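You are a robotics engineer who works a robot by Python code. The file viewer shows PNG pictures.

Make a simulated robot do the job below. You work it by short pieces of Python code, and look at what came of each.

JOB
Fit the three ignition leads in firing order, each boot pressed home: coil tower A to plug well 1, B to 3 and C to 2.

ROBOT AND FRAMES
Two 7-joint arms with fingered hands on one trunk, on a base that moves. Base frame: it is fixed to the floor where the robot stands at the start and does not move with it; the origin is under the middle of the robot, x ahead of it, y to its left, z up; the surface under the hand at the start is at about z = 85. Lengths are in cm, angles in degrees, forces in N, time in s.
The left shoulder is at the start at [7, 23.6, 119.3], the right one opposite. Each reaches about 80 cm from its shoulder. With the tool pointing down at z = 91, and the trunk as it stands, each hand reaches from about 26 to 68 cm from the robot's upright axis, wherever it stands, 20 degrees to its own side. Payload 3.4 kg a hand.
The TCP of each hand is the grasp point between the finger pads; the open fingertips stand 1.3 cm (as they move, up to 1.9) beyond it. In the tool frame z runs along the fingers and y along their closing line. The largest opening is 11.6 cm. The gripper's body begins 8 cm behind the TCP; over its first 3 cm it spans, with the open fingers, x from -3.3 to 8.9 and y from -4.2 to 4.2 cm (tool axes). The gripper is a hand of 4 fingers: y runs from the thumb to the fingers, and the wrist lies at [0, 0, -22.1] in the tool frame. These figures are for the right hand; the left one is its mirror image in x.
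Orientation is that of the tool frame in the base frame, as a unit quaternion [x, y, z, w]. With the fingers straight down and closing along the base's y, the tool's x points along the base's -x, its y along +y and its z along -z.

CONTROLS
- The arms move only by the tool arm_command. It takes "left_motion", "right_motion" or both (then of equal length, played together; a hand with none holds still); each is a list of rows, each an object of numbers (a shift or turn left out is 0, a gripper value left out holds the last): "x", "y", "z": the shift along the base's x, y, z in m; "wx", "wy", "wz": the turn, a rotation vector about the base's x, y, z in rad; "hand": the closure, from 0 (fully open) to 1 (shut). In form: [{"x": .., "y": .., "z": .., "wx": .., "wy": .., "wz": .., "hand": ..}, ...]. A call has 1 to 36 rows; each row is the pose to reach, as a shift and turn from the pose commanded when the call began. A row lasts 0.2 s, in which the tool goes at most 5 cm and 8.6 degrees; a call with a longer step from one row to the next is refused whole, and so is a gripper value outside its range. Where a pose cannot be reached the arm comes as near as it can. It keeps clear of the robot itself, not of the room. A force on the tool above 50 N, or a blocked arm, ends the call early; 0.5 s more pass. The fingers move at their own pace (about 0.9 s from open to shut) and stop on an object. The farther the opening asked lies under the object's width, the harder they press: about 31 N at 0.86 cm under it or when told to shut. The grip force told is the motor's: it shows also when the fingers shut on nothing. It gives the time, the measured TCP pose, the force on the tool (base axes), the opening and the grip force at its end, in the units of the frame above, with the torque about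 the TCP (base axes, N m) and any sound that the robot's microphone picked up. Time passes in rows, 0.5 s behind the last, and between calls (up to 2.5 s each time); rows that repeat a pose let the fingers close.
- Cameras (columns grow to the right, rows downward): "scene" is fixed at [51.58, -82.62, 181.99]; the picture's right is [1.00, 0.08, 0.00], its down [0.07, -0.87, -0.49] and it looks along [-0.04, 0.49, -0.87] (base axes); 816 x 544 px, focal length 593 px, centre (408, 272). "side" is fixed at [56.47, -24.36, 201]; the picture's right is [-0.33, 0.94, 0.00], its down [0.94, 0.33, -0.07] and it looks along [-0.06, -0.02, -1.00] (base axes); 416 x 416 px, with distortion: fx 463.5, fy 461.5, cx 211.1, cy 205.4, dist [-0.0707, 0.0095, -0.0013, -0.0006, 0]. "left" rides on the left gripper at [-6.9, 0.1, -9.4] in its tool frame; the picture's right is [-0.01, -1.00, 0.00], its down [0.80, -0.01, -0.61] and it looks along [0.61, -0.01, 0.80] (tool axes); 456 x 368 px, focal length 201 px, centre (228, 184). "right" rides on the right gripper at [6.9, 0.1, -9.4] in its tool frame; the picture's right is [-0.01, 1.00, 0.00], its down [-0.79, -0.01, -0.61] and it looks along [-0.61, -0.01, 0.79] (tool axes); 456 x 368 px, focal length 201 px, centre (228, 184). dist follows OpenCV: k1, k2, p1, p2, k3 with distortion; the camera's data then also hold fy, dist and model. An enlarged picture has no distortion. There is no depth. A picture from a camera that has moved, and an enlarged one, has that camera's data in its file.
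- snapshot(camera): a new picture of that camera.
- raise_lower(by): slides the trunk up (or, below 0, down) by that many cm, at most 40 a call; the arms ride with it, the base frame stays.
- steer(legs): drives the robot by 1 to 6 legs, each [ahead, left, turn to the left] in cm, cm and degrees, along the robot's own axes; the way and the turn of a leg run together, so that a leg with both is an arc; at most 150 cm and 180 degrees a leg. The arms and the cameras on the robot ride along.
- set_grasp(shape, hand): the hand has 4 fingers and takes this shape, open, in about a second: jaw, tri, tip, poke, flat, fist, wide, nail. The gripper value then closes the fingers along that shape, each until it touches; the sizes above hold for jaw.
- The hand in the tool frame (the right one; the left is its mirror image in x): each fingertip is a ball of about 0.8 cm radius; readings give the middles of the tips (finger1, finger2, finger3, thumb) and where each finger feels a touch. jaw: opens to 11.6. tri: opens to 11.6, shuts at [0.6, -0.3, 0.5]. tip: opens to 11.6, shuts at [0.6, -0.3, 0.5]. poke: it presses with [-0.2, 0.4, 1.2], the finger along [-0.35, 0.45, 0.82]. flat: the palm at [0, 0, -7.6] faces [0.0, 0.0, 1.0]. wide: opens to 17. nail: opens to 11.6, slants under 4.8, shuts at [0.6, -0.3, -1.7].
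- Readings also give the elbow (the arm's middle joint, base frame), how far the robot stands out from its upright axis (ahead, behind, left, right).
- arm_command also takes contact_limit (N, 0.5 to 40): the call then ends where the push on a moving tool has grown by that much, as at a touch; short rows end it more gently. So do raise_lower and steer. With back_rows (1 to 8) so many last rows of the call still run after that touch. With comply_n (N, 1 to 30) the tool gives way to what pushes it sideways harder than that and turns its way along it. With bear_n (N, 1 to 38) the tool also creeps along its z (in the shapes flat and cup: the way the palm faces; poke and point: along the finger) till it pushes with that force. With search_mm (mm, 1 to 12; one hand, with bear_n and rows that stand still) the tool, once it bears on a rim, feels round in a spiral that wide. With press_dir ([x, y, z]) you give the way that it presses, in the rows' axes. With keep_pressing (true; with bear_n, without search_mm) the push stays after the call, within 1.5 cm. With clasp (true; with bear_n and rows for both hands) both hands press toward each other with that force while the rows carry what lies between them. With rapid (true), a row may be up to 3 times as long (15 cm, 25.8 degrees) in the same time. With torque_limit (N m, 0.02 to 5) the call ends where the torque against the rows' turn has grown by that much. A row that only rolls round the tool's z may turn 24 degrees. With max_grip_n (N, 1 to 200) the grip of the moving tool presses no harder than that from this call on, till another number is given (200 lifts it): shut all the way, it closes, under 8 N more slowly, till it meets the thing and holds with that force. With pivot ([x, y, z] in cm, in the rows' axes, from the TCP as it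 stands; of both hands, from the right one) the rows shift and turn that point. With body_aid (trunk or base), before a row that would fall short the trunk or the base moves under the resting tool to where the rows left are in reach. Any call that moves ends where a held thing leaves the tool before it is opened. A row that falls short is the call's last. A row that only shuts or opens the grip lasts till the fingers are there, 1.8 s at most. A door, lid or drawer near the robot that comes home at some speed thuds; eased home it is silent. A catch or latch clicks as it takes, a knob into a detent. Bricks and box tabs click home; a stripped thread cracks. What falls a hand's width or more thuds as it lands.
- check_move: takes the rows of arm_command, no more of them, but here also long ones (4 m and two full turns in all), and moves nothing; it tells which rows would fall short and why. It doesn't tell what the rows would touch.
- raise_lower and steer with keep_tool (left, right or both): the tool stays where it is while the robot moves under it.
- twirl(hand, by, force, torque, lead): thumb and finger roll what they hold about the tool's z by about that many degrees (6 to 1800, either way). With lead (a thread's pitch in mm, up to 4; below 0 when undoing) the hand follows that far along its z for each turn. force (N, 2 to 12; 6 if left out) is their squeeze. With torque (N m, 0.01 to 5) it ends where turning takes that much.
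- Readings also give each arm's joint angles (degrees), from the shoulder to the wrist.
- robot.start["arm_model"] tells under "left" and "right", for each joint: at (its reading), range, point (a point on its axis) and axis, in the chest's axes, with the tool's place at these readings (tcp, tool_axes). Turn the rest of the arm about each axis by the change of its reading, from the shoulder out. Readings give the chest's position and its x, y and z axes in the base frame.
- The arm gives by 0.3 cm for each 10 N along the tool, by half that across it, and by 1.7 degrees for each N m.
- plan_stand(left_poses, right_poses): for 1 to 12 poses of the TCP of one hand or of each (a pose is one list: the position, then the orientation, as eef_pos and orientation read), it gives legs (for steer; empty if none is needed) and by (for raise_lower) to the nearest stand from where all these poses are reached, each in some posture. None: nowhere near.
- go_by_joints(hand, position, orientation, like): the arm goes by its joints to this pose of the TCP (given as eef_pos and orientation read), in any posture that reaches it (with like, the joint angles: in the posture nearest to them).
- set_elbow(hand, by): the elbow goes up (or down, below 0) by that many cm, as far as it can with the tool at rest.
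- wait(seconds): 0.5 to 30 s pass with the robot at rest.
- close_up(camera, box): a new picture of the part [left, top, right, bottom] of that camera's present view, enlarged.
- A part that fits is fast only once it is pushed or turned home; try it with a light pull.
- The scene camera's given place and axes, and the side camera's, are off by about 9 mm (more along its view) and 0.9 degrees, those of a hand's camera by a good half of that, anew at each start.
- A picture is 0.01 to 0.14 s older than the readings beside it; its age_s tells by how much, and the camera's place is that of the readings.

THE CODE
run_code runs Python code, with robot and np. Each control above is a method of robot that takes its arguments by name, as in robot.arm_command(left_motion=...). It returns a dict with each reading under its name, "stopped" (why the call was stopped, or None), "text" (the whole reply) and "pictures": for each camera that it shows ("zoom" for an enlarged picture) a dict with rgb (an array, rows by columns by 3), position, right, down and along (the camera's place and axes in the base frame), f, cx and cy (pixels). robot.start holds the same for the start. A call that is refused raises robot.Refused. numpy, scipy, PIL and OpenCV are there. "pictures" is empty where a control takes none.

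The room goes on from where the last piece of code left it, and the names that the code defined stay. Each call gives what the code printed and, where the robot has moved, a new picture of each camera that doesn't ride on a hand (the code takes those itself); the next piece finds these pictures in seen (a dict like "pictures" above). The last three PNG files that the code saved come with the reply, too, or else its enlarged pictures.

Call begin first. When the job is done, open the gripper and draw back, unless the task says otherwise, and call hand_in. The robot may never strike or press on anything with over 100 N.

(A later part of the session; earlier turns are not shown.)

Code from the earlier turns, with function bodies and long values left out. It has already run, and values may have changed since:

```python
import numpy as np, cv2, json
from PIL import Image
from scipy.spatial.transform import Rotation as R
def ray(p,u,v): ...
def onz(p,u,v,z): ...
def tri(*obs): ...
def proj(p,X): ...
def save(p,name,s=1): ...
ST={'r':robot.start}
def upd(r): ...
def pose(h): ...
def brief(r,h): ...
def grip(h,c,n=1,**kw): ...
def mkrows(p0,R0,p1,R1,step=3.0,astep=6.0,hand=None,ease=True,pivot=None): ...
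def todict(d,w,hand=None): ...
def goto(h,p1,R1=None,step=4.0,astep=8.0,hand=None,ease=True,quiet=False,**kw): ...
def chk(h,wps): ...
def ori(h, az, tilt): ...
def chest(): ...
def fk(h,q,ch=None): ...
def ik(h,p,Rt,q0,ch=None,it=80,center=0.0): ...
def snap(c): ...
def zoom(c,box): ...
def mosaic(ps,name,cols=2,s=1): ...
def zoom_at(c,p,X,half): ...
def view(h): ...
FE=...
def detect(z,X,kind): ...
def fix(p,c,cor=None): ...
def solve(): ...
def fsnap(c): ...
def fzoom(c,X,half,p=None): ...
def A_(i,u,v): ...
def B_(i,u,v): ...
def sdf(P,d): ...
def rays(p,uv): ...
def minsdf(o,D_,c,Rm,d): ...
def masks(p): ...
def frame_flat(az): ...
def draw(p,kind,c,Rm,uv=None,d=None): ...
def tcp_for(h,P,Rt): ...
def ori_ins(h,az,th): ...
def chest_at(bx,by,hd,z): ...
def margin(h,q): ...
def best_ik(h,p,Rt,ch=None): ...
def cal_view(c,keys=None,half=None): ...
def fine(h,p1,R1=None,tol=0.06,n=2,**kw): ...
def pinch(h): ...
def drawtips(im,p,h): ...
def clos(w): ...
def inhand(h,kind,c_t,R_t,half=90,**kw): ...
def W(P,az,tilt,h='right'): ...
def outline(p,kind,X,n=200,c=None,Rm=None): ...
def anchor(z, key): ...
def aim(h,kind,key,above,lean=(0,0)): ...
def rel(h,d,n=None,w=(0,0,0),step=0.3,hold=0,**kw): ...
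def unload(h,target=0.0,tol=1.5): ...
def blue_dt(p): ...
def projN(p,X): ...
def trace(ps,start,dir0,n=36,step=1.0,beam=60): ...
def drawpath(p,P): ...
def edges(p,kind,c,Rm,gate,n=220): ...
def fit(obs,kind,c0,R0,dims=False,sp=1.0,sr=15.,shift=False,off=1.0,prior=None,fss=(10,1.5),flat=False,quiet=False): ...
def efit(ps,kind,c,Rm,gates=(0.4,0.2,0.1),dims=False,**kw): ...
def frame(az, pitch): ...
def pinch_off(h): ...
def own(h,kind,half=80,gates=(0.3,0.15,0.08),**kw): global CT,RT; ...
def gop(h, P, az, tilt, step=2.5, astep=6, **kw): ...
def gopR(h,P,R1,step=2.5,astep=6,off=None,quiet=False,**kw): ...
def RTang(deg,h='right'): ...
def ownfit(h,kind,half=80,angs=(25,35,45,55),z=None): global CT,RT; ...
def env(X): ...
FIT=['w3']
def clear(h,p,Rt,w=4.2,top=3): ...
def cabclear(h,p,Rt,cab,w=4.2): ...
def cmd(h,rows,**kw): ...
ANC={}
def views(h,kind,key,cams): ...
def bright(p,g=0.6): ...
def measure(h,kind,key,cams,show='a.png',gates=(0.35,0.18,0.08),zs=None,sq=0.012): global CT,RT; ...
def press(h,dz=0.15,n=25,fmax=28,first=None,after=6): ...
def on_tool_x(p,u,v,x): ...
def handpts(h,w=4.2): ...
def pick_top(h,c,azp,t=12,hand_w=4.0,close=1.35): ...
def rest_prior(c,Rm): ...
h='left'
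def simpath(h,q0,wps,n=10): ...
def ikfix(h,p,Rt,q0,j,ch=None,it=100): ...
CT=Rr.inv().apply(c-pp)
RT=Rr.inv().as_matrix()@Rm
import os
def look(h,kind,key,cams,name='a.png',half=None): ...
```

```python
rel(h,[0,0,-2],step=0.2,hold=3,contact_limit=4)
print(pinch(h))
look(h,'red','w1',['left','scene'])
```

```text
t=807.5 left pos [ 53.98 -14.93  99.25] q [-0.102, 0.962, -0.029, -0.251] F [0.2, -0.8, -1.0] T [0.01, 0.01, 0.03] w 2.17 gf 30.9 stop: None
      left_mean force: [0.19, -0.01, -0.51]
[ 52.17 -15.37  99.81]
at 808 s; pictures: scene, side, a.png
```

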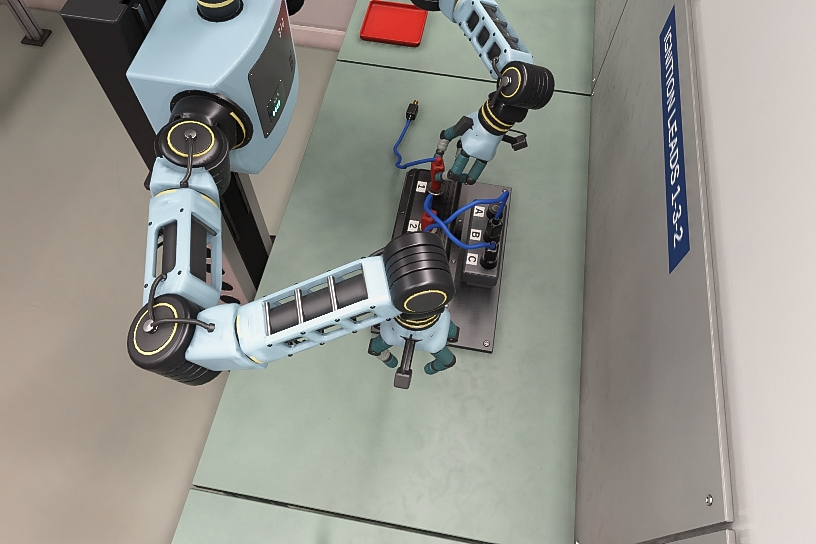

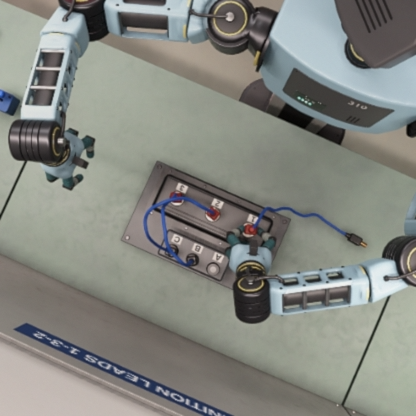

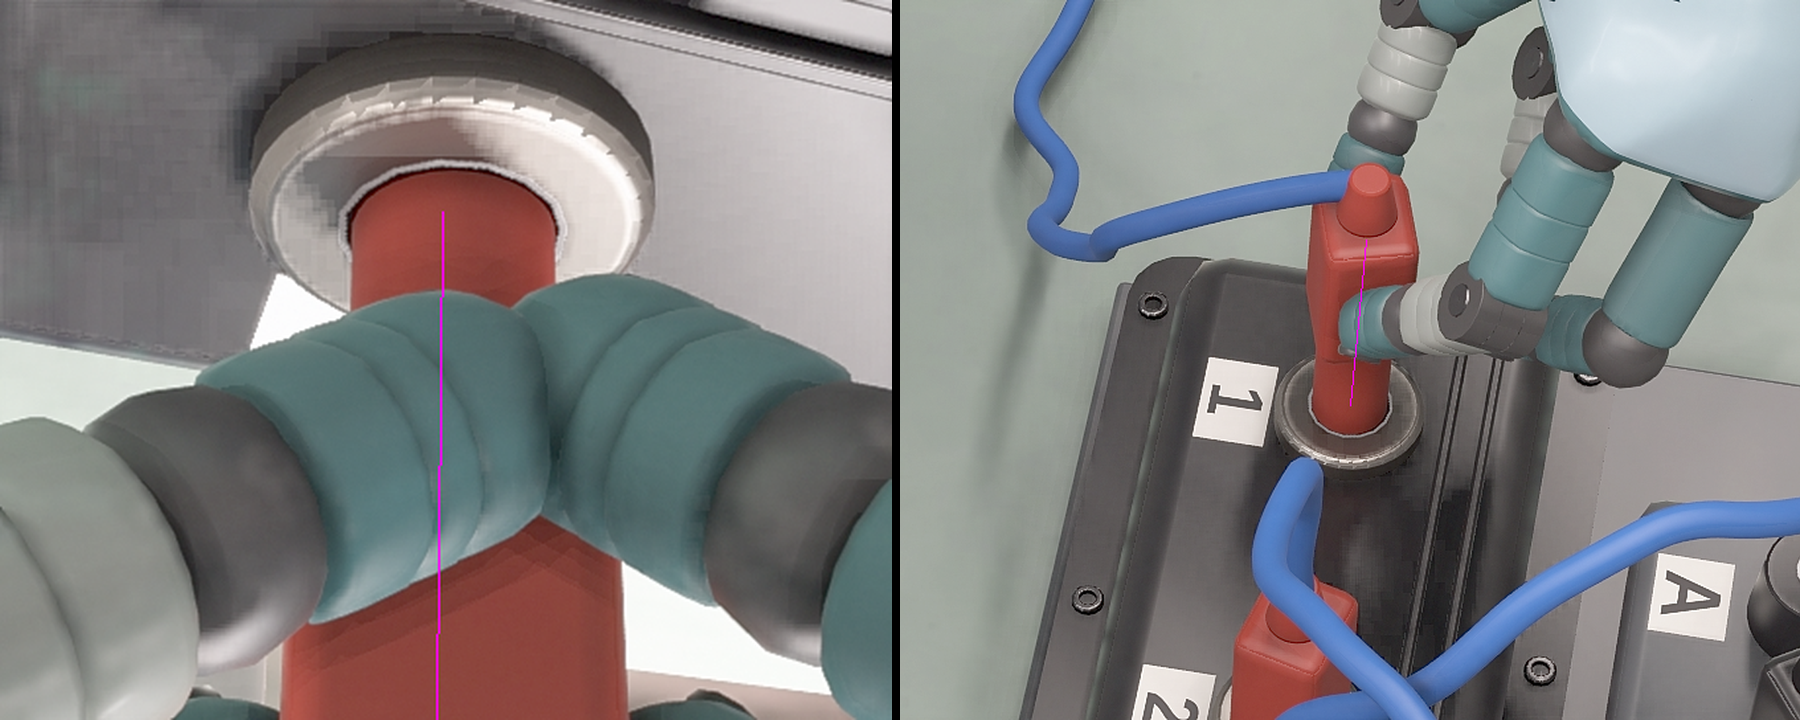

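```python
for i in range(12):
    r=press(h,dz=0.3,n=1)
    f=r['left_mean force']
    if pinch(h)[2]<97.75 or f[2]>26 or np.hypot(f[0],f[1])>8:break
unload(h)
print(r.get('left_touch'))
look(h,'red','w1',['left','scene'],half={'left':70})
```

```text
pinch [ 52.29 -15.2   99.63] F [0.07, -0.07, 0.31] T [-0.06, -0.04, 0.01] w 2.17 
  pinch [ 52.18 -15.21  99.4 ] F [0.23, -0.94, 3.47] T [-0.05, 0.04, 0.04] w 2.17 
  pinch [ 52.18 -15.3   99.16] F [0.13, -0.56, 5.35] T [0.0, 0.06, 0.0] w 2.17 
  pinch [ 52.21 -15.27  98.94] F [-0.26, -0.1, 4.52] T [-0.01, 0.06, -0.01] w 2.17 
  pinch [ 52.27 -15.2   98.74] F [0.5, 0.02, 6.37] T [-0.05, 0.11, 0.03] w 2.17 
  pinch [ 52.2  -15.16  98.57] F [0.1, -0.28, 11.78] T [-0.04, 0.17, 0.01] w 2.18 
  pinch [ 52.26 -15.34  98.49] F [-0.07, -0.23, 17.05] T [-0.04, 0.27, 0.03] w 2.18 
  pinch [ 52.24 -15.25  98.15] F [0.22, 0.41, 13.75] T [-0.03, 0.24, 0.01] w 2.18 
  pinch [ 52.18 -15.31  97.76] F [0.66, 0.37, 13.84] T [-0.01, 0.24, -0.01] w 2.18 
  pinch [ 52.08 -15.25  97.54] F [0.26, -0.15, 13.7] T [-0.05, 0.2, -0.02] w 2.18 
  pinch [ 52.14 -15.2   97.43] F [-0.6, 0.2, 2.39] []
  pinch [ 52.14 -15.2   97.45] F [-0.44, -1.19, -0.95] []
[None, [1.91, 1.3, 0.32], [1.89, -1.27, 0.16], None]
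at 825 s; pictures: scene, side, a.png
```

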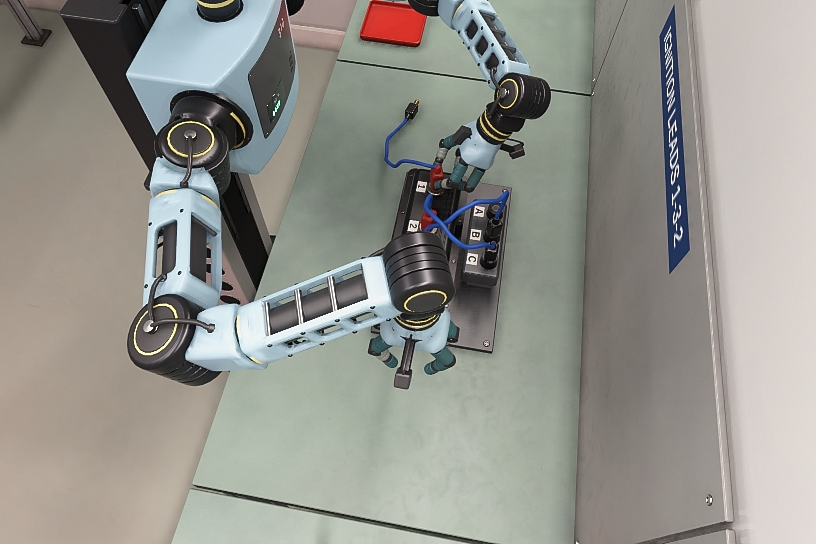

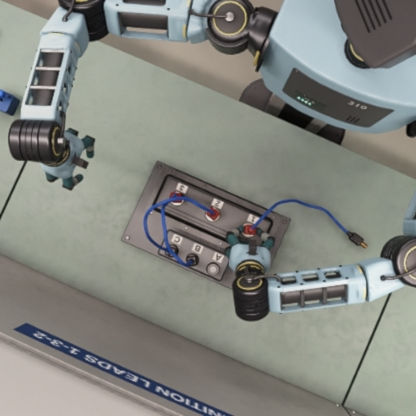

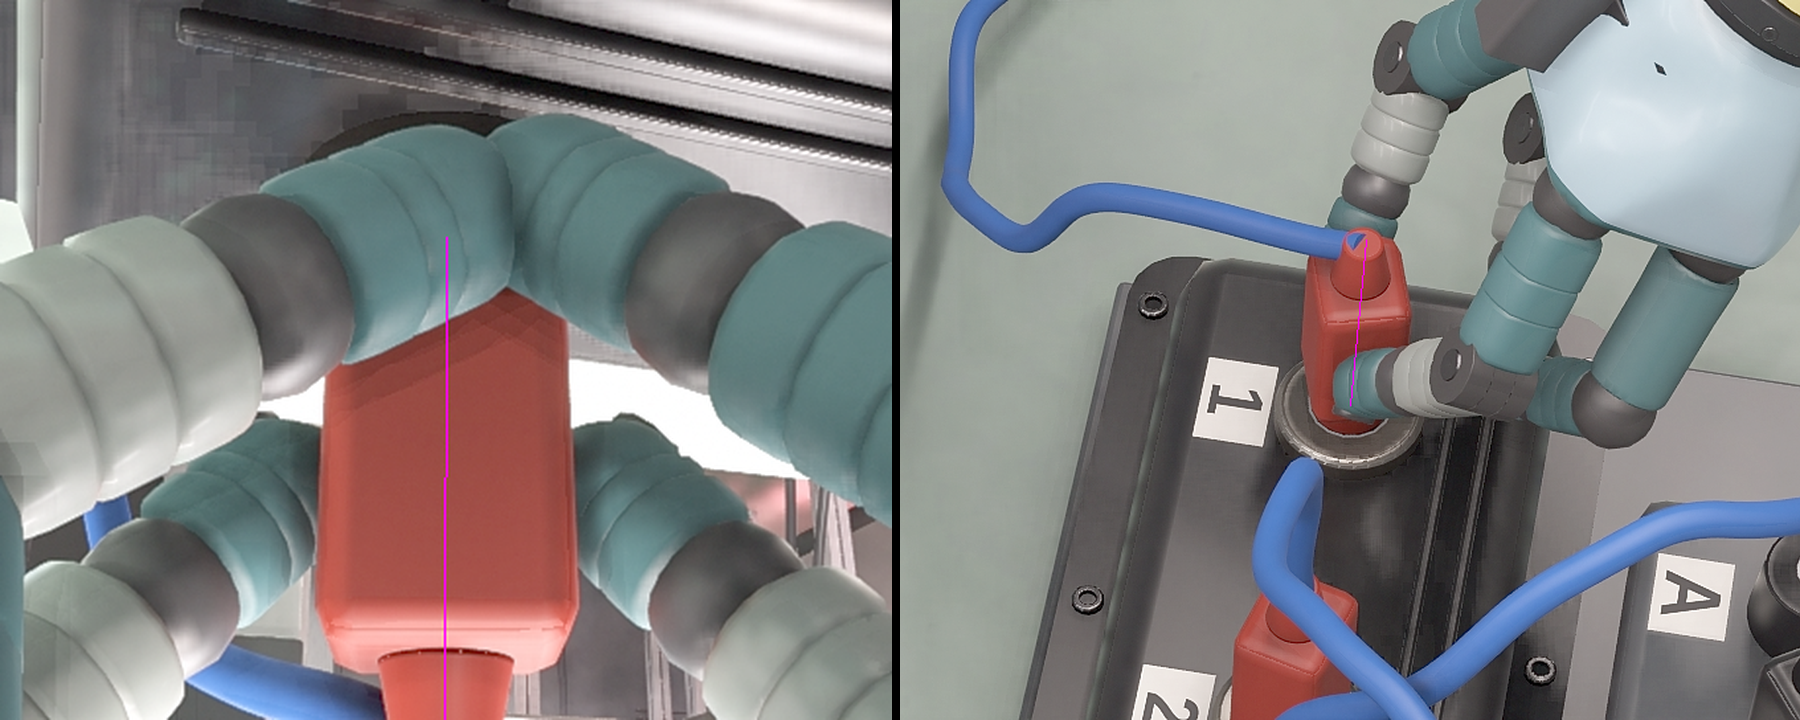

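```python
grip(h,clos(1.05),n=2,max_grip_n=2);print(ST['r']['left_finger_force'],ST['r']['left_width'])
P_=pinch(h);R0=pose(h)[1]
gopR(h,P_,R0*R.from_euler('y',-14,degrees=True),astep=2)
print(pose(h)[1].apply([0,0,1]))
grip(h,clos(1.05),n=3,max_grip_n=200);print(ST['r']['left_finger_force'],ST['r']['left_width'],ST['r'].get('left_touch'))
look(h,'red','w1',['left','scene'],half={'left':70})
```

```text
3.2 2.63
t=830.2 pinch [ 52.18 -15.28  97.48] F [0.4, 0.1, -0.1] w 2.62 gf 2.1 aerr 0.4 [ 93  10 -93  80 -71  89  -5] None 
[-0.26 -0.06 -0.96]
31.3 2.1 [None, [1.86, 1.24, 0.41], [1.87, -1.35, 0.34], None]
at 831 s; pictures: scene, side, a.png
```

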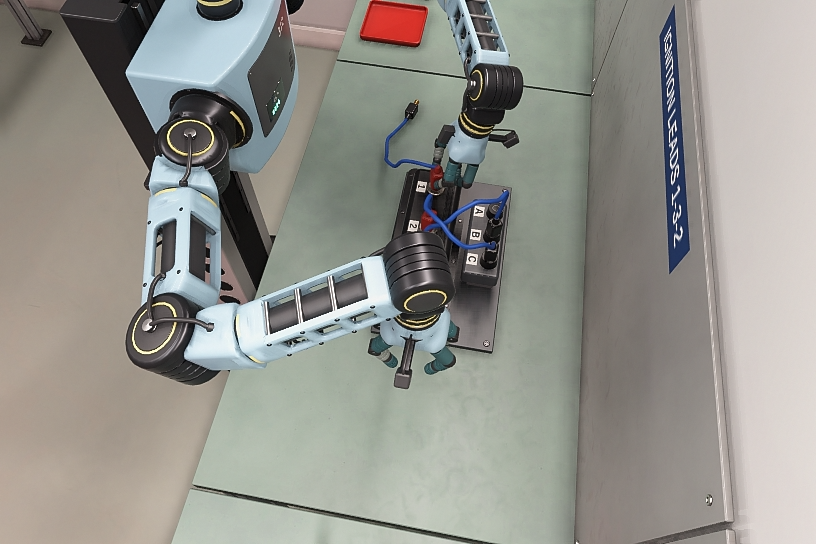

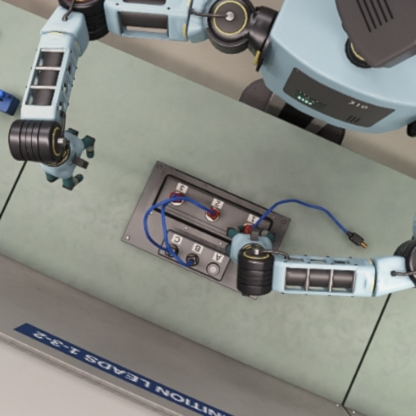

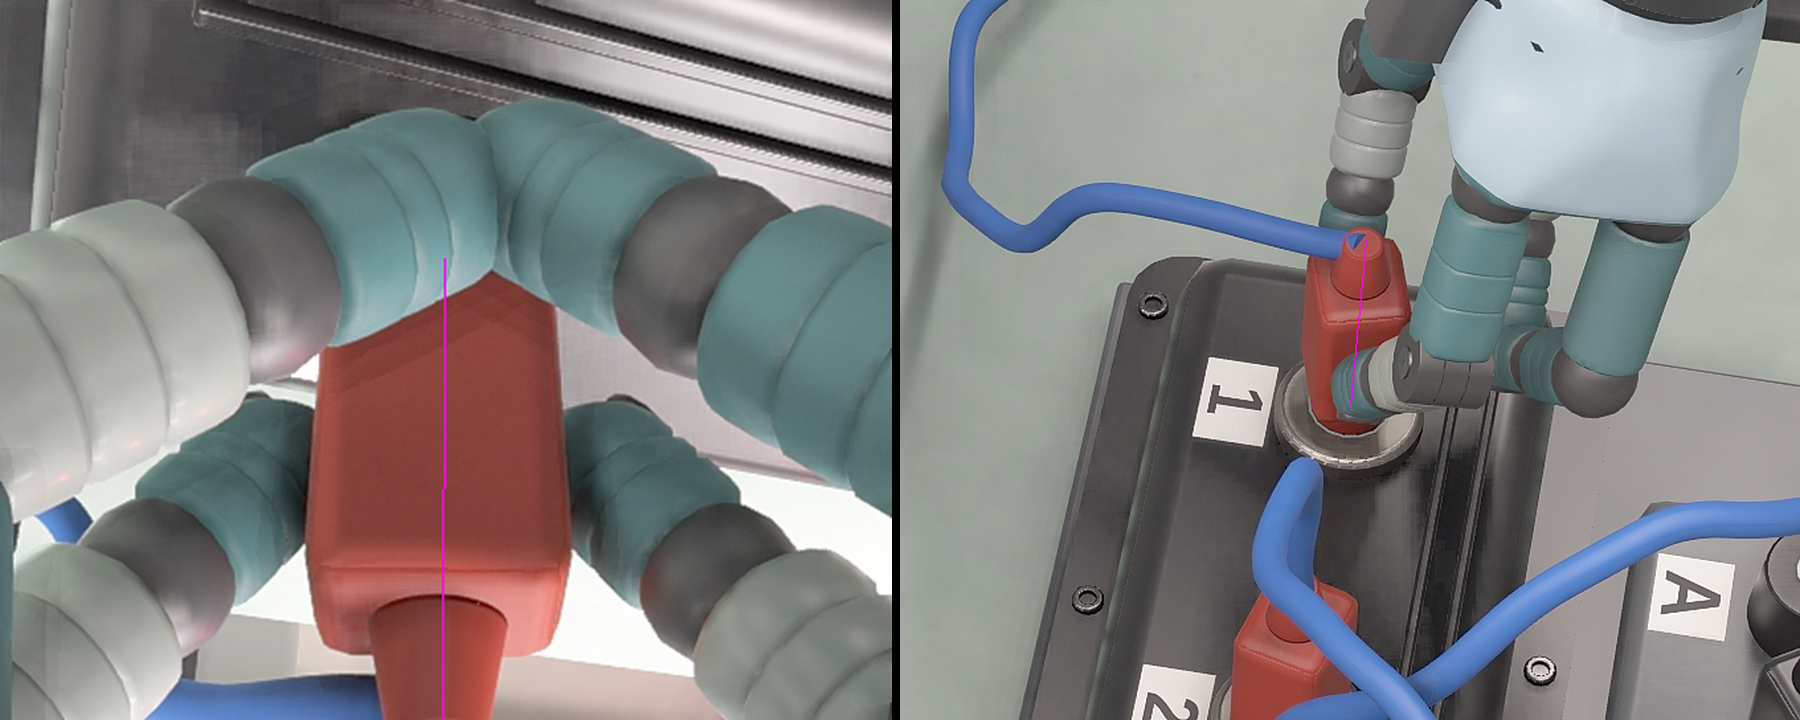

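```python
r=press(h,dz=0.22,first=0.5,fmax=27,after=5)
look(h,'red','w1',['left','scene'],half={'left':70})
```

```text
pinch [ 52.09 -15.34  97.55] F [0.33, 1.12, 7.17] T [-0.01, 0.13, -0.03] w 2.09 
  pinch [ 52.08 -15.32  97.5 ] F [0.56, -0.26, 12.5] T [-0.09, 0.22, 0.01] w 2.09 
  pinch [ 52.13 -15.27  97.36] F [-0.11, -0.29, 13.79] T [-0.07, 0.26, -0.02] w 2.09 
  pinch [ 52.11 -15.11  97.18] F [0.36, -0.27, 13.76] T [-0.04, 0.22, 0.04] w 2.09 
  pinch [ 52.07 -15.26  96.83] F [-0.55, 0.89, 13.66] T [-0.03, 0.28, -0.02] w 2.09 
  pinch [ 52.1  -15.4   96.66] F [-0.5, 0.79, 13.53] T [0.02, 0.27, 0.02] w 2.09 ['heard: snap']
  pinch [ 52.14 -15.27  96.59] F [0.45, 1.62, 19.56] T [0.0, 0.35, -0.02] w 2.1 
  pinch [ 52.14 -15.24  96.57] F [0.97, 0.42, 22.81] T [-0.07, 0.4, 0.02] w 2.07 
  pinch [ 52.27 -15.34  96.46] F [0.77, 1.28, 26.79] T [-0.06, 0.54, 0.0] w 2.14 
  pinch [ 52.26 -15.31  96.42] F [0.55, 0.58, 29.92] T [-0.08, 0.57, -0.02] w 2.17
at 846 s; pictures: scene, side, a.png
```

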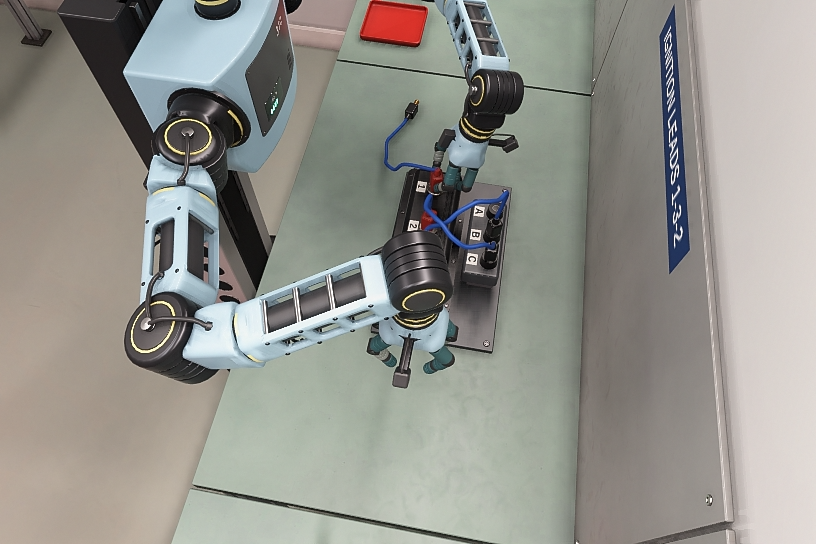

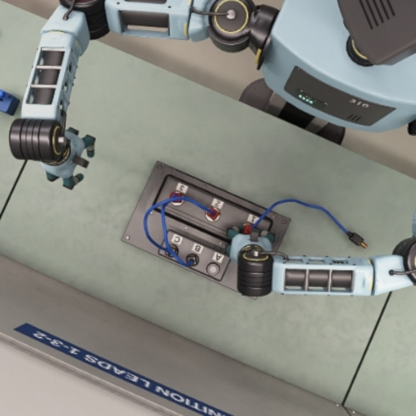

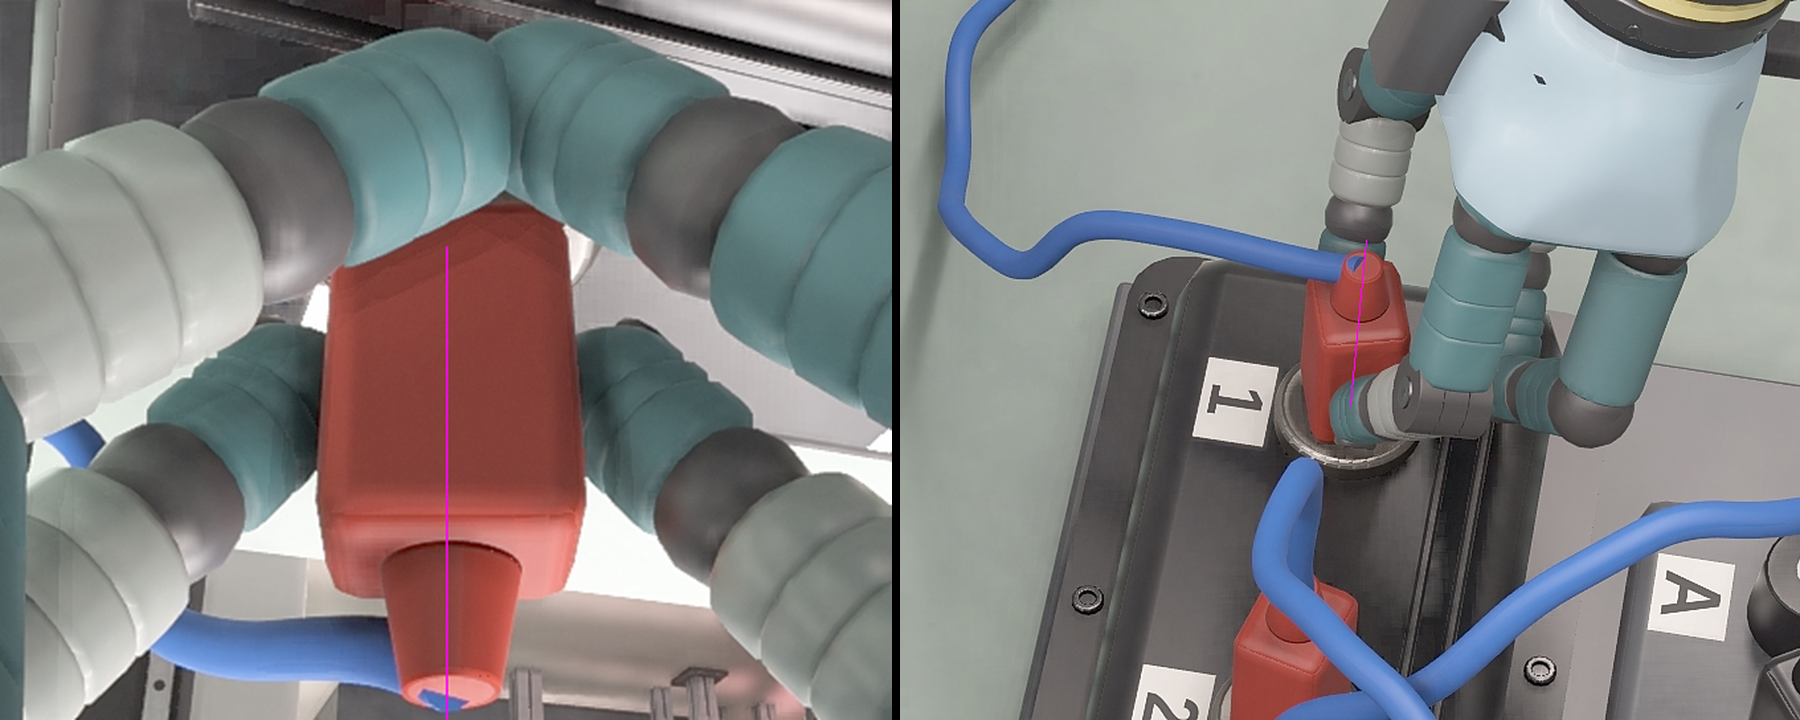

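```python
unload(h);unload(h,-5);unload(h,0)
r=cmd(h,[{'hand':clos(w)} for w in (2.2,2.8,3.4,4.0,4.0)]);brief(r,h)
a_=np.array([np.cos(np.radians(12)),np.sin(np.radians(12)),0])
P_=pinch(h);R0=pose(h)[1]
gopR(h,P_+a_*2.2+[0,0,3],R0,step=0.8,contact_limit=4)
gopR(h,P_+a_*3.5+[0,1,7],R0,step=1.2,contact_limit=4)
FIT.append('w1')
gop(h,np.array([56,2,106.]),10,-5,step=2.5)
```

```text
pinch [ 52.26 -15.32  96.47] F [1.38, 1.87, 17.72] []
  pinch [ 52.16 -15.21  96.66] F [-0.24, 0.75, 2.66] []
  pinch [ 52.16 -15.19  96.67] F [0.14, -1.67, 1.07] []
  pinch [ 52.02 -15.29  96.72] F [-0.31, -0.75, -6.14] []
  pinch [ 52.02 -15.28  96.68] F [0.57, -1.63, -0.71] []
t=855.6 left pos [ 53.97 -14.67  96.52] q [-0.104, 0.985, -0.015, -0.135] F [-0.2, -0.6, -0.7] T [0.0, -0.02, -0.02] w 3.94 gf 0.1 stop: None
t=857.8 pinch [ 54.34 -14.86  99.54] F [-0.5, 0.0, -0.8] w 3.92 gf 0.0 aerr 0.1 [ 94   9 -92  74 -70  92  -8] None 
t=860.1 pinch [ 55.59 -13.3  103.63] F [-0.4, 0.3, -0.7] w 3.92 gf 0.0 aerr 0.1 [ 98  10 -90  72 -68  97 -10] None 
t=862.8 pinch [ 55.9    1.87 106.07] F [0.8, -0.5, 0.1] w 3.97 gf 0.0 aerr 0.4 [103  40 -88 100 -74  99 -15] None
at 863 s; pictures: scene, side
```

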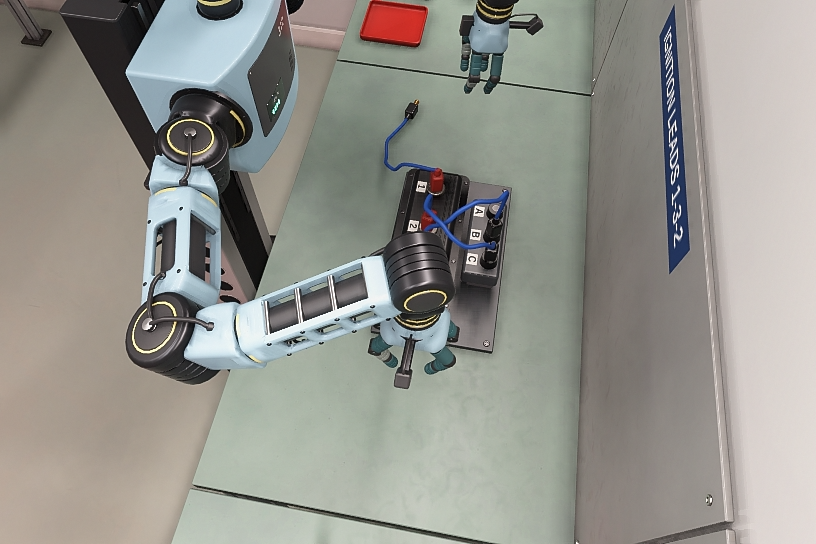

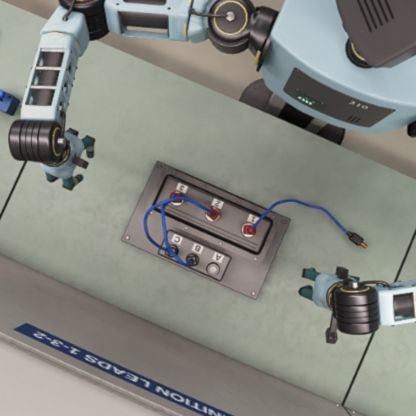

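```python
s=fsnap('scene');sd=fsnap('side')
Xb=onz(s,412,110,86.3);print(Xb,onz(sd,356,239,86.3),onz(sd,367,246,85.6))
mosaic([fzoom('side',Xb,35),fzoom('scene',Xb,68)],'a.png',2,1.1)
q=np.array(ST['r']['left_joint angles'])
for S,hd in (((50,4),-20),((54,5),-20),((54,5),-40),((58,4),-25),((58,4),0),((56,3),15)):
    S=np.array([*S,86.1])
    o=simpath('left',q,[(pinch('left'),10,-5),(np.array([45.5,12,86.1]),78,8),(S,hd,8),(S,hd,62),(S+[2,-5,16],30,0),(FE['A']+[0,0,5.5],65,-33),(FE['A']+[0,0,1.7],65,-33)])
    print(S,hd,clear('left',*W(S,hd,62,'left'),1.7,3));[print('    ',x) for x in o]
```

```text
[45.48 11.69 86.3 ] [45.3  11.52 86.3 ] [46.   14.96 85.6 ]
[50.   4.  86.1] -20 [(0.3, 'table', 'tip'), (5.1, 'plate', 'kn'), (7.9, 'cover', 'kn')]
     ([83, 69, -106, 137, -112, 84, 63], np.float64(0.0), [35.0, 38.0, 117.0])
     ([82, 52, -101, 126, -112, 75, -28], np.float64(0.0), [41.0, 33.0, 115.0])
     ([111, 5, -146, 143, -163, 92, 73], np.float64(21.3), [47.0, 14.0, 127.0])
     ([112, 40, -103, 114, -74, 85, 15], np.float64(11.4), [43.0, 29.0, 127.0])
     ([92, 9, -91, 57, -58, 76, 23], np.float64(0.0), [48.0, 15.0, 120.0])
     ([86, 9, -89, 57, -63, 74, 22], np.float64(0.0), [48.0, 14.0, 117.0])
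[54.   5.  86.1] -20 [(0.3, 'table', 'tip'), (6.3, 'plate', 'kn'), (9.2, 'cover', 'kn')]
     ([83, 69, -106, 137, -112, 84, 63], np.float64(0.0), [35.0, 38.0, 117.0])
     ([82, 51, -100, 118, -109, 73, -36], np.float64(0.0), [41.0, 33.0, 116.0])
     ([39, 73, -92, 143, -163, 66, 1], np.float64(30.6), [29.0, 40.0, 110.0])
     ([99, 40, -90, 105, -82, 94, 10], np.float64(19.1), [45.0, 28.0, 122.0])
     ([90, 9, -88, 57, -62, 77, 24], np.float64(0.0), [48.0, 15.0, 119.0])
     ([85, 9, -88, 57, -64, 75, 22], np.float64(0.0), [48.0, 14.0, 117.0])
[54.   5.  86.1] -40 [(0.3, 'table', 'tip'), (8.0, 'plate', 'kn'), (10.3, 'cover', 'kn')]
     ([83, 69, -106, 137, -112, 84, 63], np.float64(0.0), [35.0, 38.0, 117.0])
     ([82, 51, -100, 117, -107, 71, -57], np.float64(0.0), [41.0, 33.0, 116.0])
     ([-28, 59, -13, 134, -159, 22, -70], np.float64(2.4), [18.0, 38.0, 104.0])
     ([79, 36, -67, 105, -95, 108, 10], np.float64(1.6), [45.0, 27.0, 115.0])
     ([86, 9, -81, 57, -68, 80, 25], np.float64(0.0), [48.0, 14.0, 117.0])
     ([84, 9, -85, 57, -68, 76, 23], np.float64(0.0), [48.0, 14.0, 116.0])
[58.   4.  86.1] -25 [(0.3, 'table', 'tip'), (6.1, 'plate', 'kn'), (8.8, 'cover', 'kn')]
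     ([83, 69, -106, 137, -112, 84, 63], np.float64(0.0), [35.0, 38.0, 117.0])
     ([83, 45, -99, 108, -105, 72, -46], np.float64(0.0), [43.0, 31.0, 116.0])
     ([-25, 21, -10, 132, -163, 41, -88], np.float64(11.4), [13.0, 25.0, 94.0])
     ([82, 31, -70, 94, -96, 107, 4], np.float64(8.4), [46.0, 25.0, 116.0])
     ([86, 9, -81, 57, -68, 80, 25], np.float64(0.0), [48.0, 14.0, 117.0])
     ([84, 9, -85, 57, -67, 76, 23], np.float64(0.0), [48.0, 14.0, 116.0])
[58.   4.  86.1] 0 [(0.3, 'table', 'tip'), (4.5, 'plate', 'kn'), (7.7, 'cover', 'kn')]
     ([83, 69, -106, 137, -112, 84, 63], np.float64(0.0), [35.0, 38.0, 117.0])
     ([83, 45, -100, 108, -107, 75, -20], np.float64(0.0), [43.0, 30.0, 116.0])
     ([105, 17, -146, 131, -163, 88, 60], np.float64(4.1), [48.0, 19.0, 123.0])
     ([108, 33, -102, 94, -75, 87, 3], np.float64(0.0), [45.0, 26.0, 126.0])
     ([92, 9, -91, 57, -58, 76, 23], np.float64(0.0), [48.0, 15.0, 119.0])
     ([86, 9, -89, 57, -63, 74, 22], np.float64(0.0), [48.0, 14.0, 117.0])
[56.   3.  86.1] 15 [(0.3, 'table', 'tip'), (2.9, 'plate', 'kn'), (5.0, 'cover', 'palm')]
     ([83, 69, -106, 137, -112, 84, 63], np.float64(0.0), [35.0, 38.0, 117.0])
     ([83, 44, -100, 111, -109, 78, 0], np.float64(0.0), [43.0, 30.0, 116.0])
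     ([90, 20, -135, 126, -161, 105, 53], np.float64(0.0), [48.0, 20.0, 117.0])
     ([105, 34, -99, 98, -77, 88, 7], np.float64(0.0), [45.0, 26.0, 125.0])
     ([91, 9, -90, 57, -59, 76, 23], np.float64(0.0), [48.0, 15.0, 119.0])
     ([86, 9, -89, 57, -63, 74, 22], np.float64(0.0), [48.0, 14.0, 117.0])
at 863 s; pictures: a.png
```

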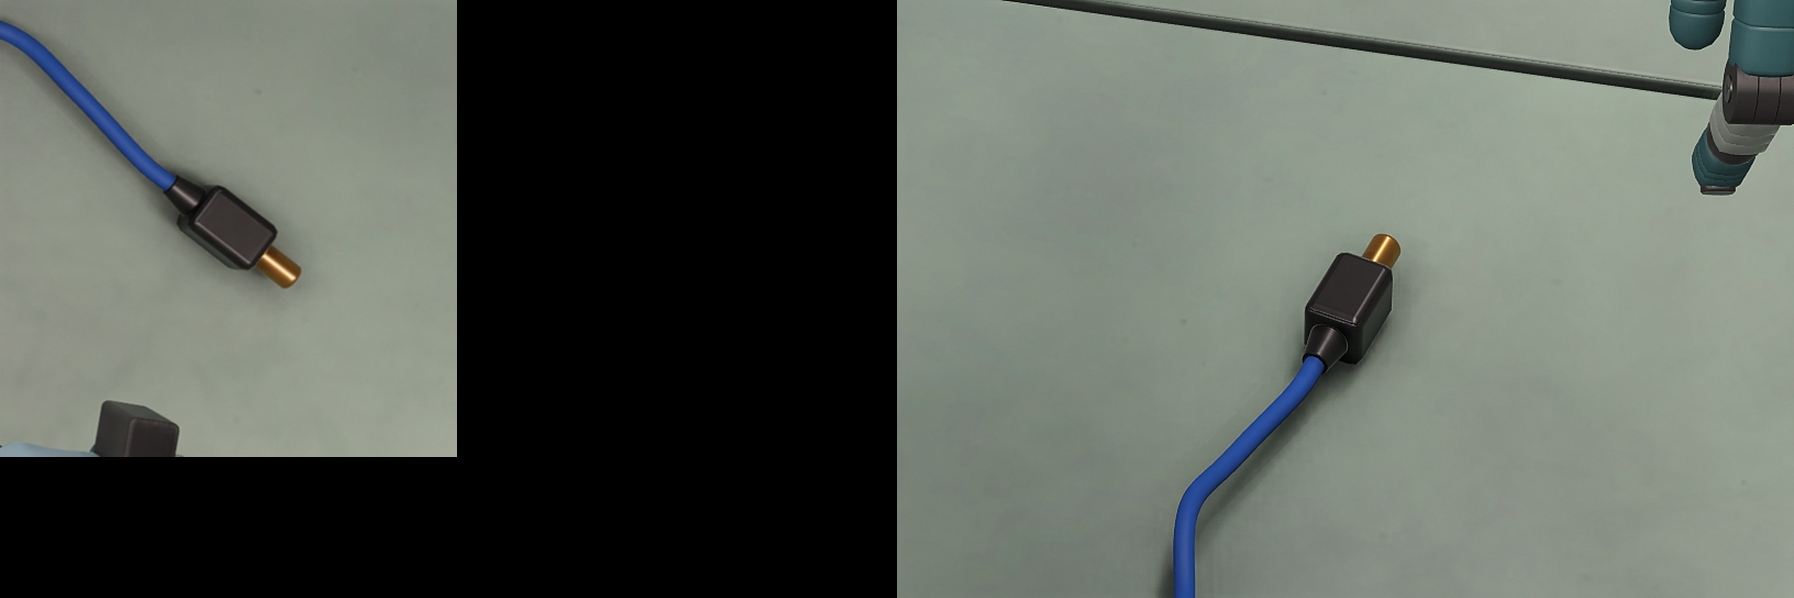

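```python
for S,hd in (((58,6),25),((60,8),25),((62,6),20),((62,6),30),((60,10),35),((64,4),10),((62,8),45),((58,12),45)):
    S=np.array([*S,86.1])
    o=simpath('left',q,[(pinch('left'),10,-5),(np.array([45.5,12,86.1]),78,8),(S,hd,8),(S,hd,58),(S,hd,66),(S+[0,-5,16],50,0)])
    print(S,hd,clear('left',*W(S,hd,62,'left'),1.7,3));[print('    ',x) for x in o[1:]]
```

```text
[58.   6.  86.1] 25 [(0.3, 'table', 'tip'), (5.0, 'plate', 'box'), (5.5, 'cover', 'wr')]
     ([83, 47, -99, 108, -108, 78, 3], np.float64(0.0), [42.0, 31.0, 116.0])
     ([89, 27, -129, 123, -155, 103, 50], np.float64(0.0), [47.0, 23.0, 116.0])
     ([98, 8, -144, 120, -144, 102, 69], np.float64(0.0), [48.0, 15.0, 121.0])
     ([108, 40, -102, 102, -76, 87, 25], np.float64(0.0), [44.0, 29.0, 125.0])
[60.   8.  86.1] 25 [(0.3, 'table', 'tip'), (6.0, 'cover', 'wr'), (6.8, 'cover2', 'wr')]
     ([82, 49, -98, 104, -107, 77, -2], np.float64(0.0), [42.0, 32.0, 116.0])
     ([86, 34, -126, 122, -160, 100, 44], np.float64(0.0), [46.0, 26.0, 116.0])
     ([97, 16, -143, 120, -151, 101, 63], np.float64(0.0), [48.0, 19.0, 120.0])
     ([107, 41, -101, 99, -78, 89, 20], np.float64(0.0), [43.0, 29.0, 125.0])
[62.   6.  86.1] 20 [(0.3, 'table', 'tip'), (5.3, 'cover', 'wr'), (5.8, 'cover2', 'wr')]
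     ([83, 43, -99, 98, -105, 76, -8], np.float64(0.0), [44.0, 30.0, 116.0])
     ([86, 32, -125, 119, -162, 95, 40], np.float64(0.0), [46.0, 26.0, 116.0])
     ([96, 17, -141, 117, -156, 97, 58], np.float64(0.0), [48.0, 19.0, 120.0])
     ([105, 36, -100, 91, -78, 89, 18], np.float64(0.0), [45.0, 27.0, 125.0])
[62.   6.  86.1] 30 [(0.3, 'table', 'tip'), (2.8, 'cover2', 'wr'), (2.9, 'cover', 'wr')]
     ([83, 43, -99, 98, -105, 78, 2], np.float64(0.0), [44.0, 30.0, 116.0])
     ([89, 24, -126, 114, -149, 99, 48], np.float64(0.0), [47.0, 22.0, 117.0])
     ([96, 11, -139, 111, -143, 100, 62], np.float64(0.0), [48.0, 16.0, 120.0])
     ([105, 36, -100, 91, -78, 89, 18], np.float64(0.0), [45.0, 27.0, 125.0])
[60.  10.  86.1] 35 [(0.3, 'table', 'tip'), (4.9, 'cover', 'wr'), (5.4, 'cover2', 'wr')]
     ([82, 51, -98, 105, -107, 78, 5], np.float64(0.0), [41.0, 33.0, 116.0])
     ([88, 31, -126, 119, -151, 103, 50], np.float64(0.0), [46.0, 25.0, 116.0])
     ([97, 16, -141, 116, -142, 103, 66], np.float64(0.0), [48.0, 19.0, 120.0])
     ([107, 45, -101, 100, -78, 89, 18], np.float64(0.0), [43.0, 31.0, 125.0])
[64.   4.  86.1] 10 [(0.3, 'table', 'tip'), (4.6, 'plate', 'kn'), (6.0, 'cover', 'wr')]
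     ([83, 38, -98, 91, -104, 75, -19], np.float64(0.0), [45.0, 28.0, 116.0])
     ([94, 30, -132, 118, -163, 83, 39], np.float64(0.2), [46.0, 25.0, 118.0])
     ([99, 17, -145, 117, -163, 88, 55], np.float64(0.0), [48.0, 19.0, 121.0])
     ([104, 30, -99, 83, -78, 89, 16], np.float64(0.0), [46.0, 24.0, 124.0])
[62.   8.  86.1] 45 [(0.3, 'table', 'tip'), (0.7, 'cover2', 'wr'), (1.8, 'cover', 'wr')]
     ([83, 45, -98, 98, -105, 79, 15], np.float64(0.0), [43.0, 31.0, 116.0])
     ([91, 20, -126, 106, -136, 103, 56], np.float64(0.0), [48.0, 20.0, 117.0])
     ([95, 9, -137, 103, -130, 103, 65], np.float64(0.0), [48.0, 15.0, 119.0])
     ([106, 39, -101, 93, -78, 89, 17], np.float64(0.0), [44.0, 28.0, 125.0])
[58.  12.  86.1] 45 [(0.3, 'table', 'tip'), (4.5, 'cover', 'wr'), (4.9, 'cover2', 'wr')]
     ([81, 57, -98, 110, -108, 80, 15], np.float64(0.0), [39.0, 35.0, 116.0])
     ([89, 30, -127, 118, -143, 108, 58], np.float64(0.0), [46.0, 25.0, 116.0])
     ([97, 14, -141, 115, -132, 105, 73], np.float64(0.0), [48.0, 18.0, 120.0])
     ([109, 51, -103, 106, -78, 89, 18], np.float64(0.0), [41.0, 33.0, 125.0])
at 863 s; pictures: none, as the robot has not moved
```

```python
Xb=np.array([45.4,11.7,86.3])
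gop(h,np.array([46.5,13,95.]),76,8,step=2.5)
z1=fzoom('left',Xb,55)
gop(h,np.array([45.4,11.7,89.5]),76,8,step=1.5)
z2=fzoom('left',Xb,75)
best=None
for az0 in (73,78):
  for pit in (8,16):
    c,Rm,d,ob=efit([z1,z2],'blk',Xb,frame(az0,pit),gates=(0.6,0.3,0.15,0.08),prior=rest_prior)
    sc=sum(len(edges(z,'blk',c,Rm,0.04,n=100000)) for z in (z1,z2))
    print(az0,pit,c,'az %.1f pitch %.1f roll %.1f'%(np.degrees(np.arctan2(Rm[1,2],Rm[0,2])),np.degrees(np.arcsin(-Rm[2,2])),np.degrees(np.arcsin(Rm[2,0]))),sc)
    if best is None or sc>best[0]:best=(sc,c,Rm,ob)
_,c,Rm,ob=best
mosaic([draw(z,'blk',c,Rm,uv) for z,uv in ob],'a.png',2,2)
```

```text
t=866.7 pinch [46.55 13.23 95.03] F [0.2, -0.7, -0.1] w 3.97 gf 0.0 aerr 0.4 [  98   74 -100  140  -96   93   56] None 
t=868.6 pinch [45.32 11.64 89.39] F [0.6, 0.0, -0.4] w 3.97 gf 0.1 aerr 0.2 [  90   69 -106  140 -106   86   62] None 
  fit: med |e| 0.024 cm, inliers 1.00 
73 8 [45.22 11.6  85.57] az 70.7 pitch 0.8 roll 1.2 672
  fit: med |e| 0.023 cm, inliers 1.00 
73 16 [45.24 11.63 85.64] az 71.6 pitch 1.8 roll 1.4 652
  fit: med |e| 0.020 cm, inliers 1.00 
78 8 [45.18 11.55 85.55] az 70.8 pitch 0.2 roll -0.1 601
  fit: med |e| 0.023 cm, inliers 1.00 
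78 16 [45.24 11.62 85.64] az 71.2 pitch 1.7 roll 1.4 622
at 869 s; pictures: scene, side, a.png
```

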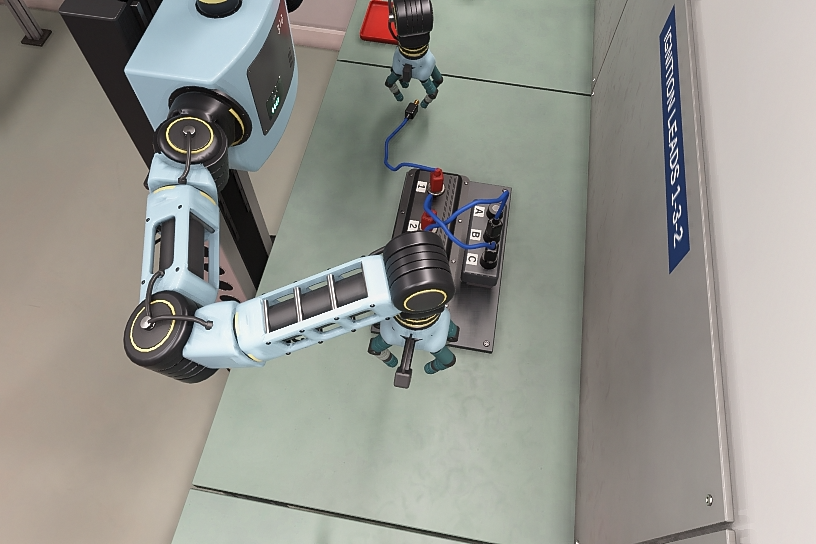

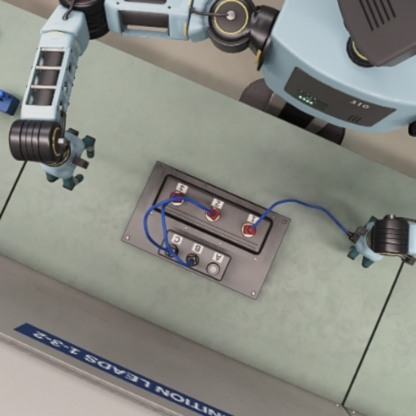

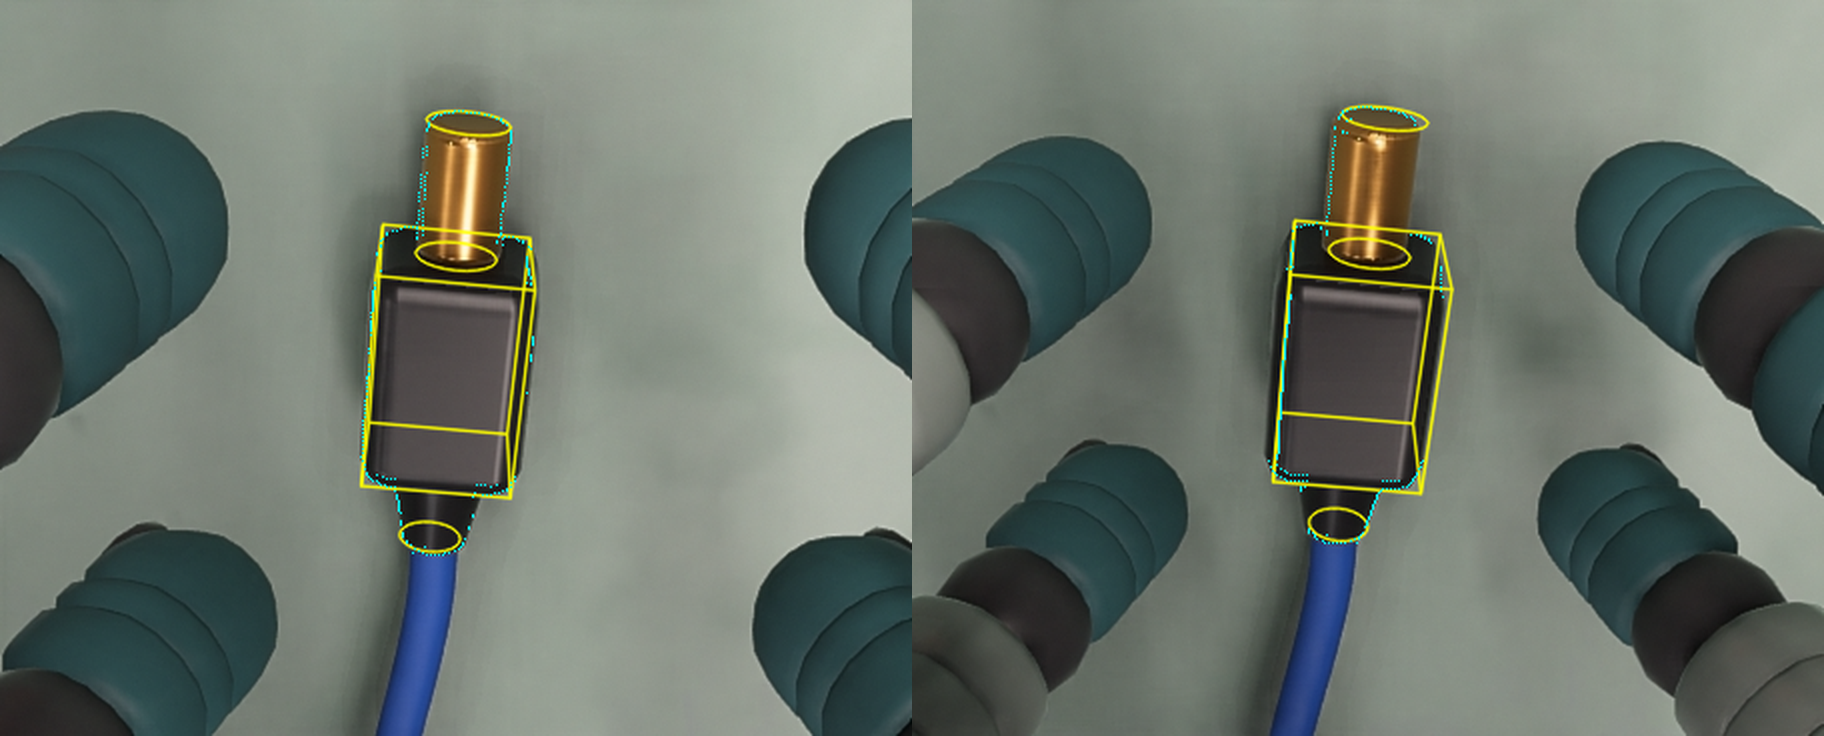

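```python
def bfit(zs,X,azs,pits=(0,),flat=True,**kw):
    best=None
    for az0 in azs:
      for pit in pits:
        c,Rm,d,ob=efit(zs,'blk',X,frame(az0,pit),gates=(0.4,0.2,0.12,0.06),flat=flat,**kw)
        sc=sum(len(edges(z,'blk',c,Rm,0.04,n=100000)) for z in zs)
        print(az0,pit,c,'az %.1f pitch %.1f roll %.1f'%(np.degrees(np.arctan2(Rm[1,2],Rm[0,2])),np.degrees(np.arcsin(-Rm[2,2])),np.degrees(np.arcsin(Rm[2,0]))),sc)
        if best is None or sc>best[0]:best=(sc,c,Rm,ob)
    return best[1:]
c,Rm,ob=bfit([z2],np.array([45.4,11.7,86.02]),(72,75))
gop(h,np.array([c[0],c[1],87.4]),73,8,step=1.0)
z3=fzoom('left',c,85)
c3,Rm3,ob3=bfit([z3],c,(72,75))
c4,Rm4,ob4=bfit([z3],c+[0,0,0.2],(73,),pits=(6,14),flat=False,prior=rest_prior)
mosaic([draw(z3,'blk',c3,Rm3,ob3[0][1]),draw(z3,'blk',c4,Rm4,ob4[0][1])],'a.png',2,2)
```

```text
fit: med |e| 0.013 cm, inliers 1.00 
72 0 [45.18 11.81 86.01] az 71.4 pitch -0.1 roll -0.1 474
  fit: med |e| 0.013 cm, inliers 1.00 
75 0 [45.19 11.82 86.01] az 71.2 pitch -0.1 roll -0.1 473
t=869.7 pinch [45.1  11.92 87.59] F [-0.1, -0.6, 0.0] w 3.97 gf 0.1 aerr 0.4 [  88   69 -108  139 -110   84   59] None 
  fit: med |e| 0.018 cm, inliers 1.00 
72 0 [45.15 11.77 86.01] az 67.9 pitch 0.0 roll -0.0 253
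  fit: med |e| 0.012 cm, inliers 1.00 
75 0 [45.31 11.8  86.01] az 71.2 pitch -0.1 roll 0.1 428
  fit: med |e| 0.014 cm, inliers 1.00 
73 6 [45.27 11.59 85.6 ] az 71.3 pitch 1.1 roll 3.1 431
  fit: med |e| 0.015 cm, inliers 1.00 
73 14 [45.23 11.6  85.61] az 70.5 pitch 1.2 roll -7.2 320
at 870 s; pictures: scene, side, a.png
```

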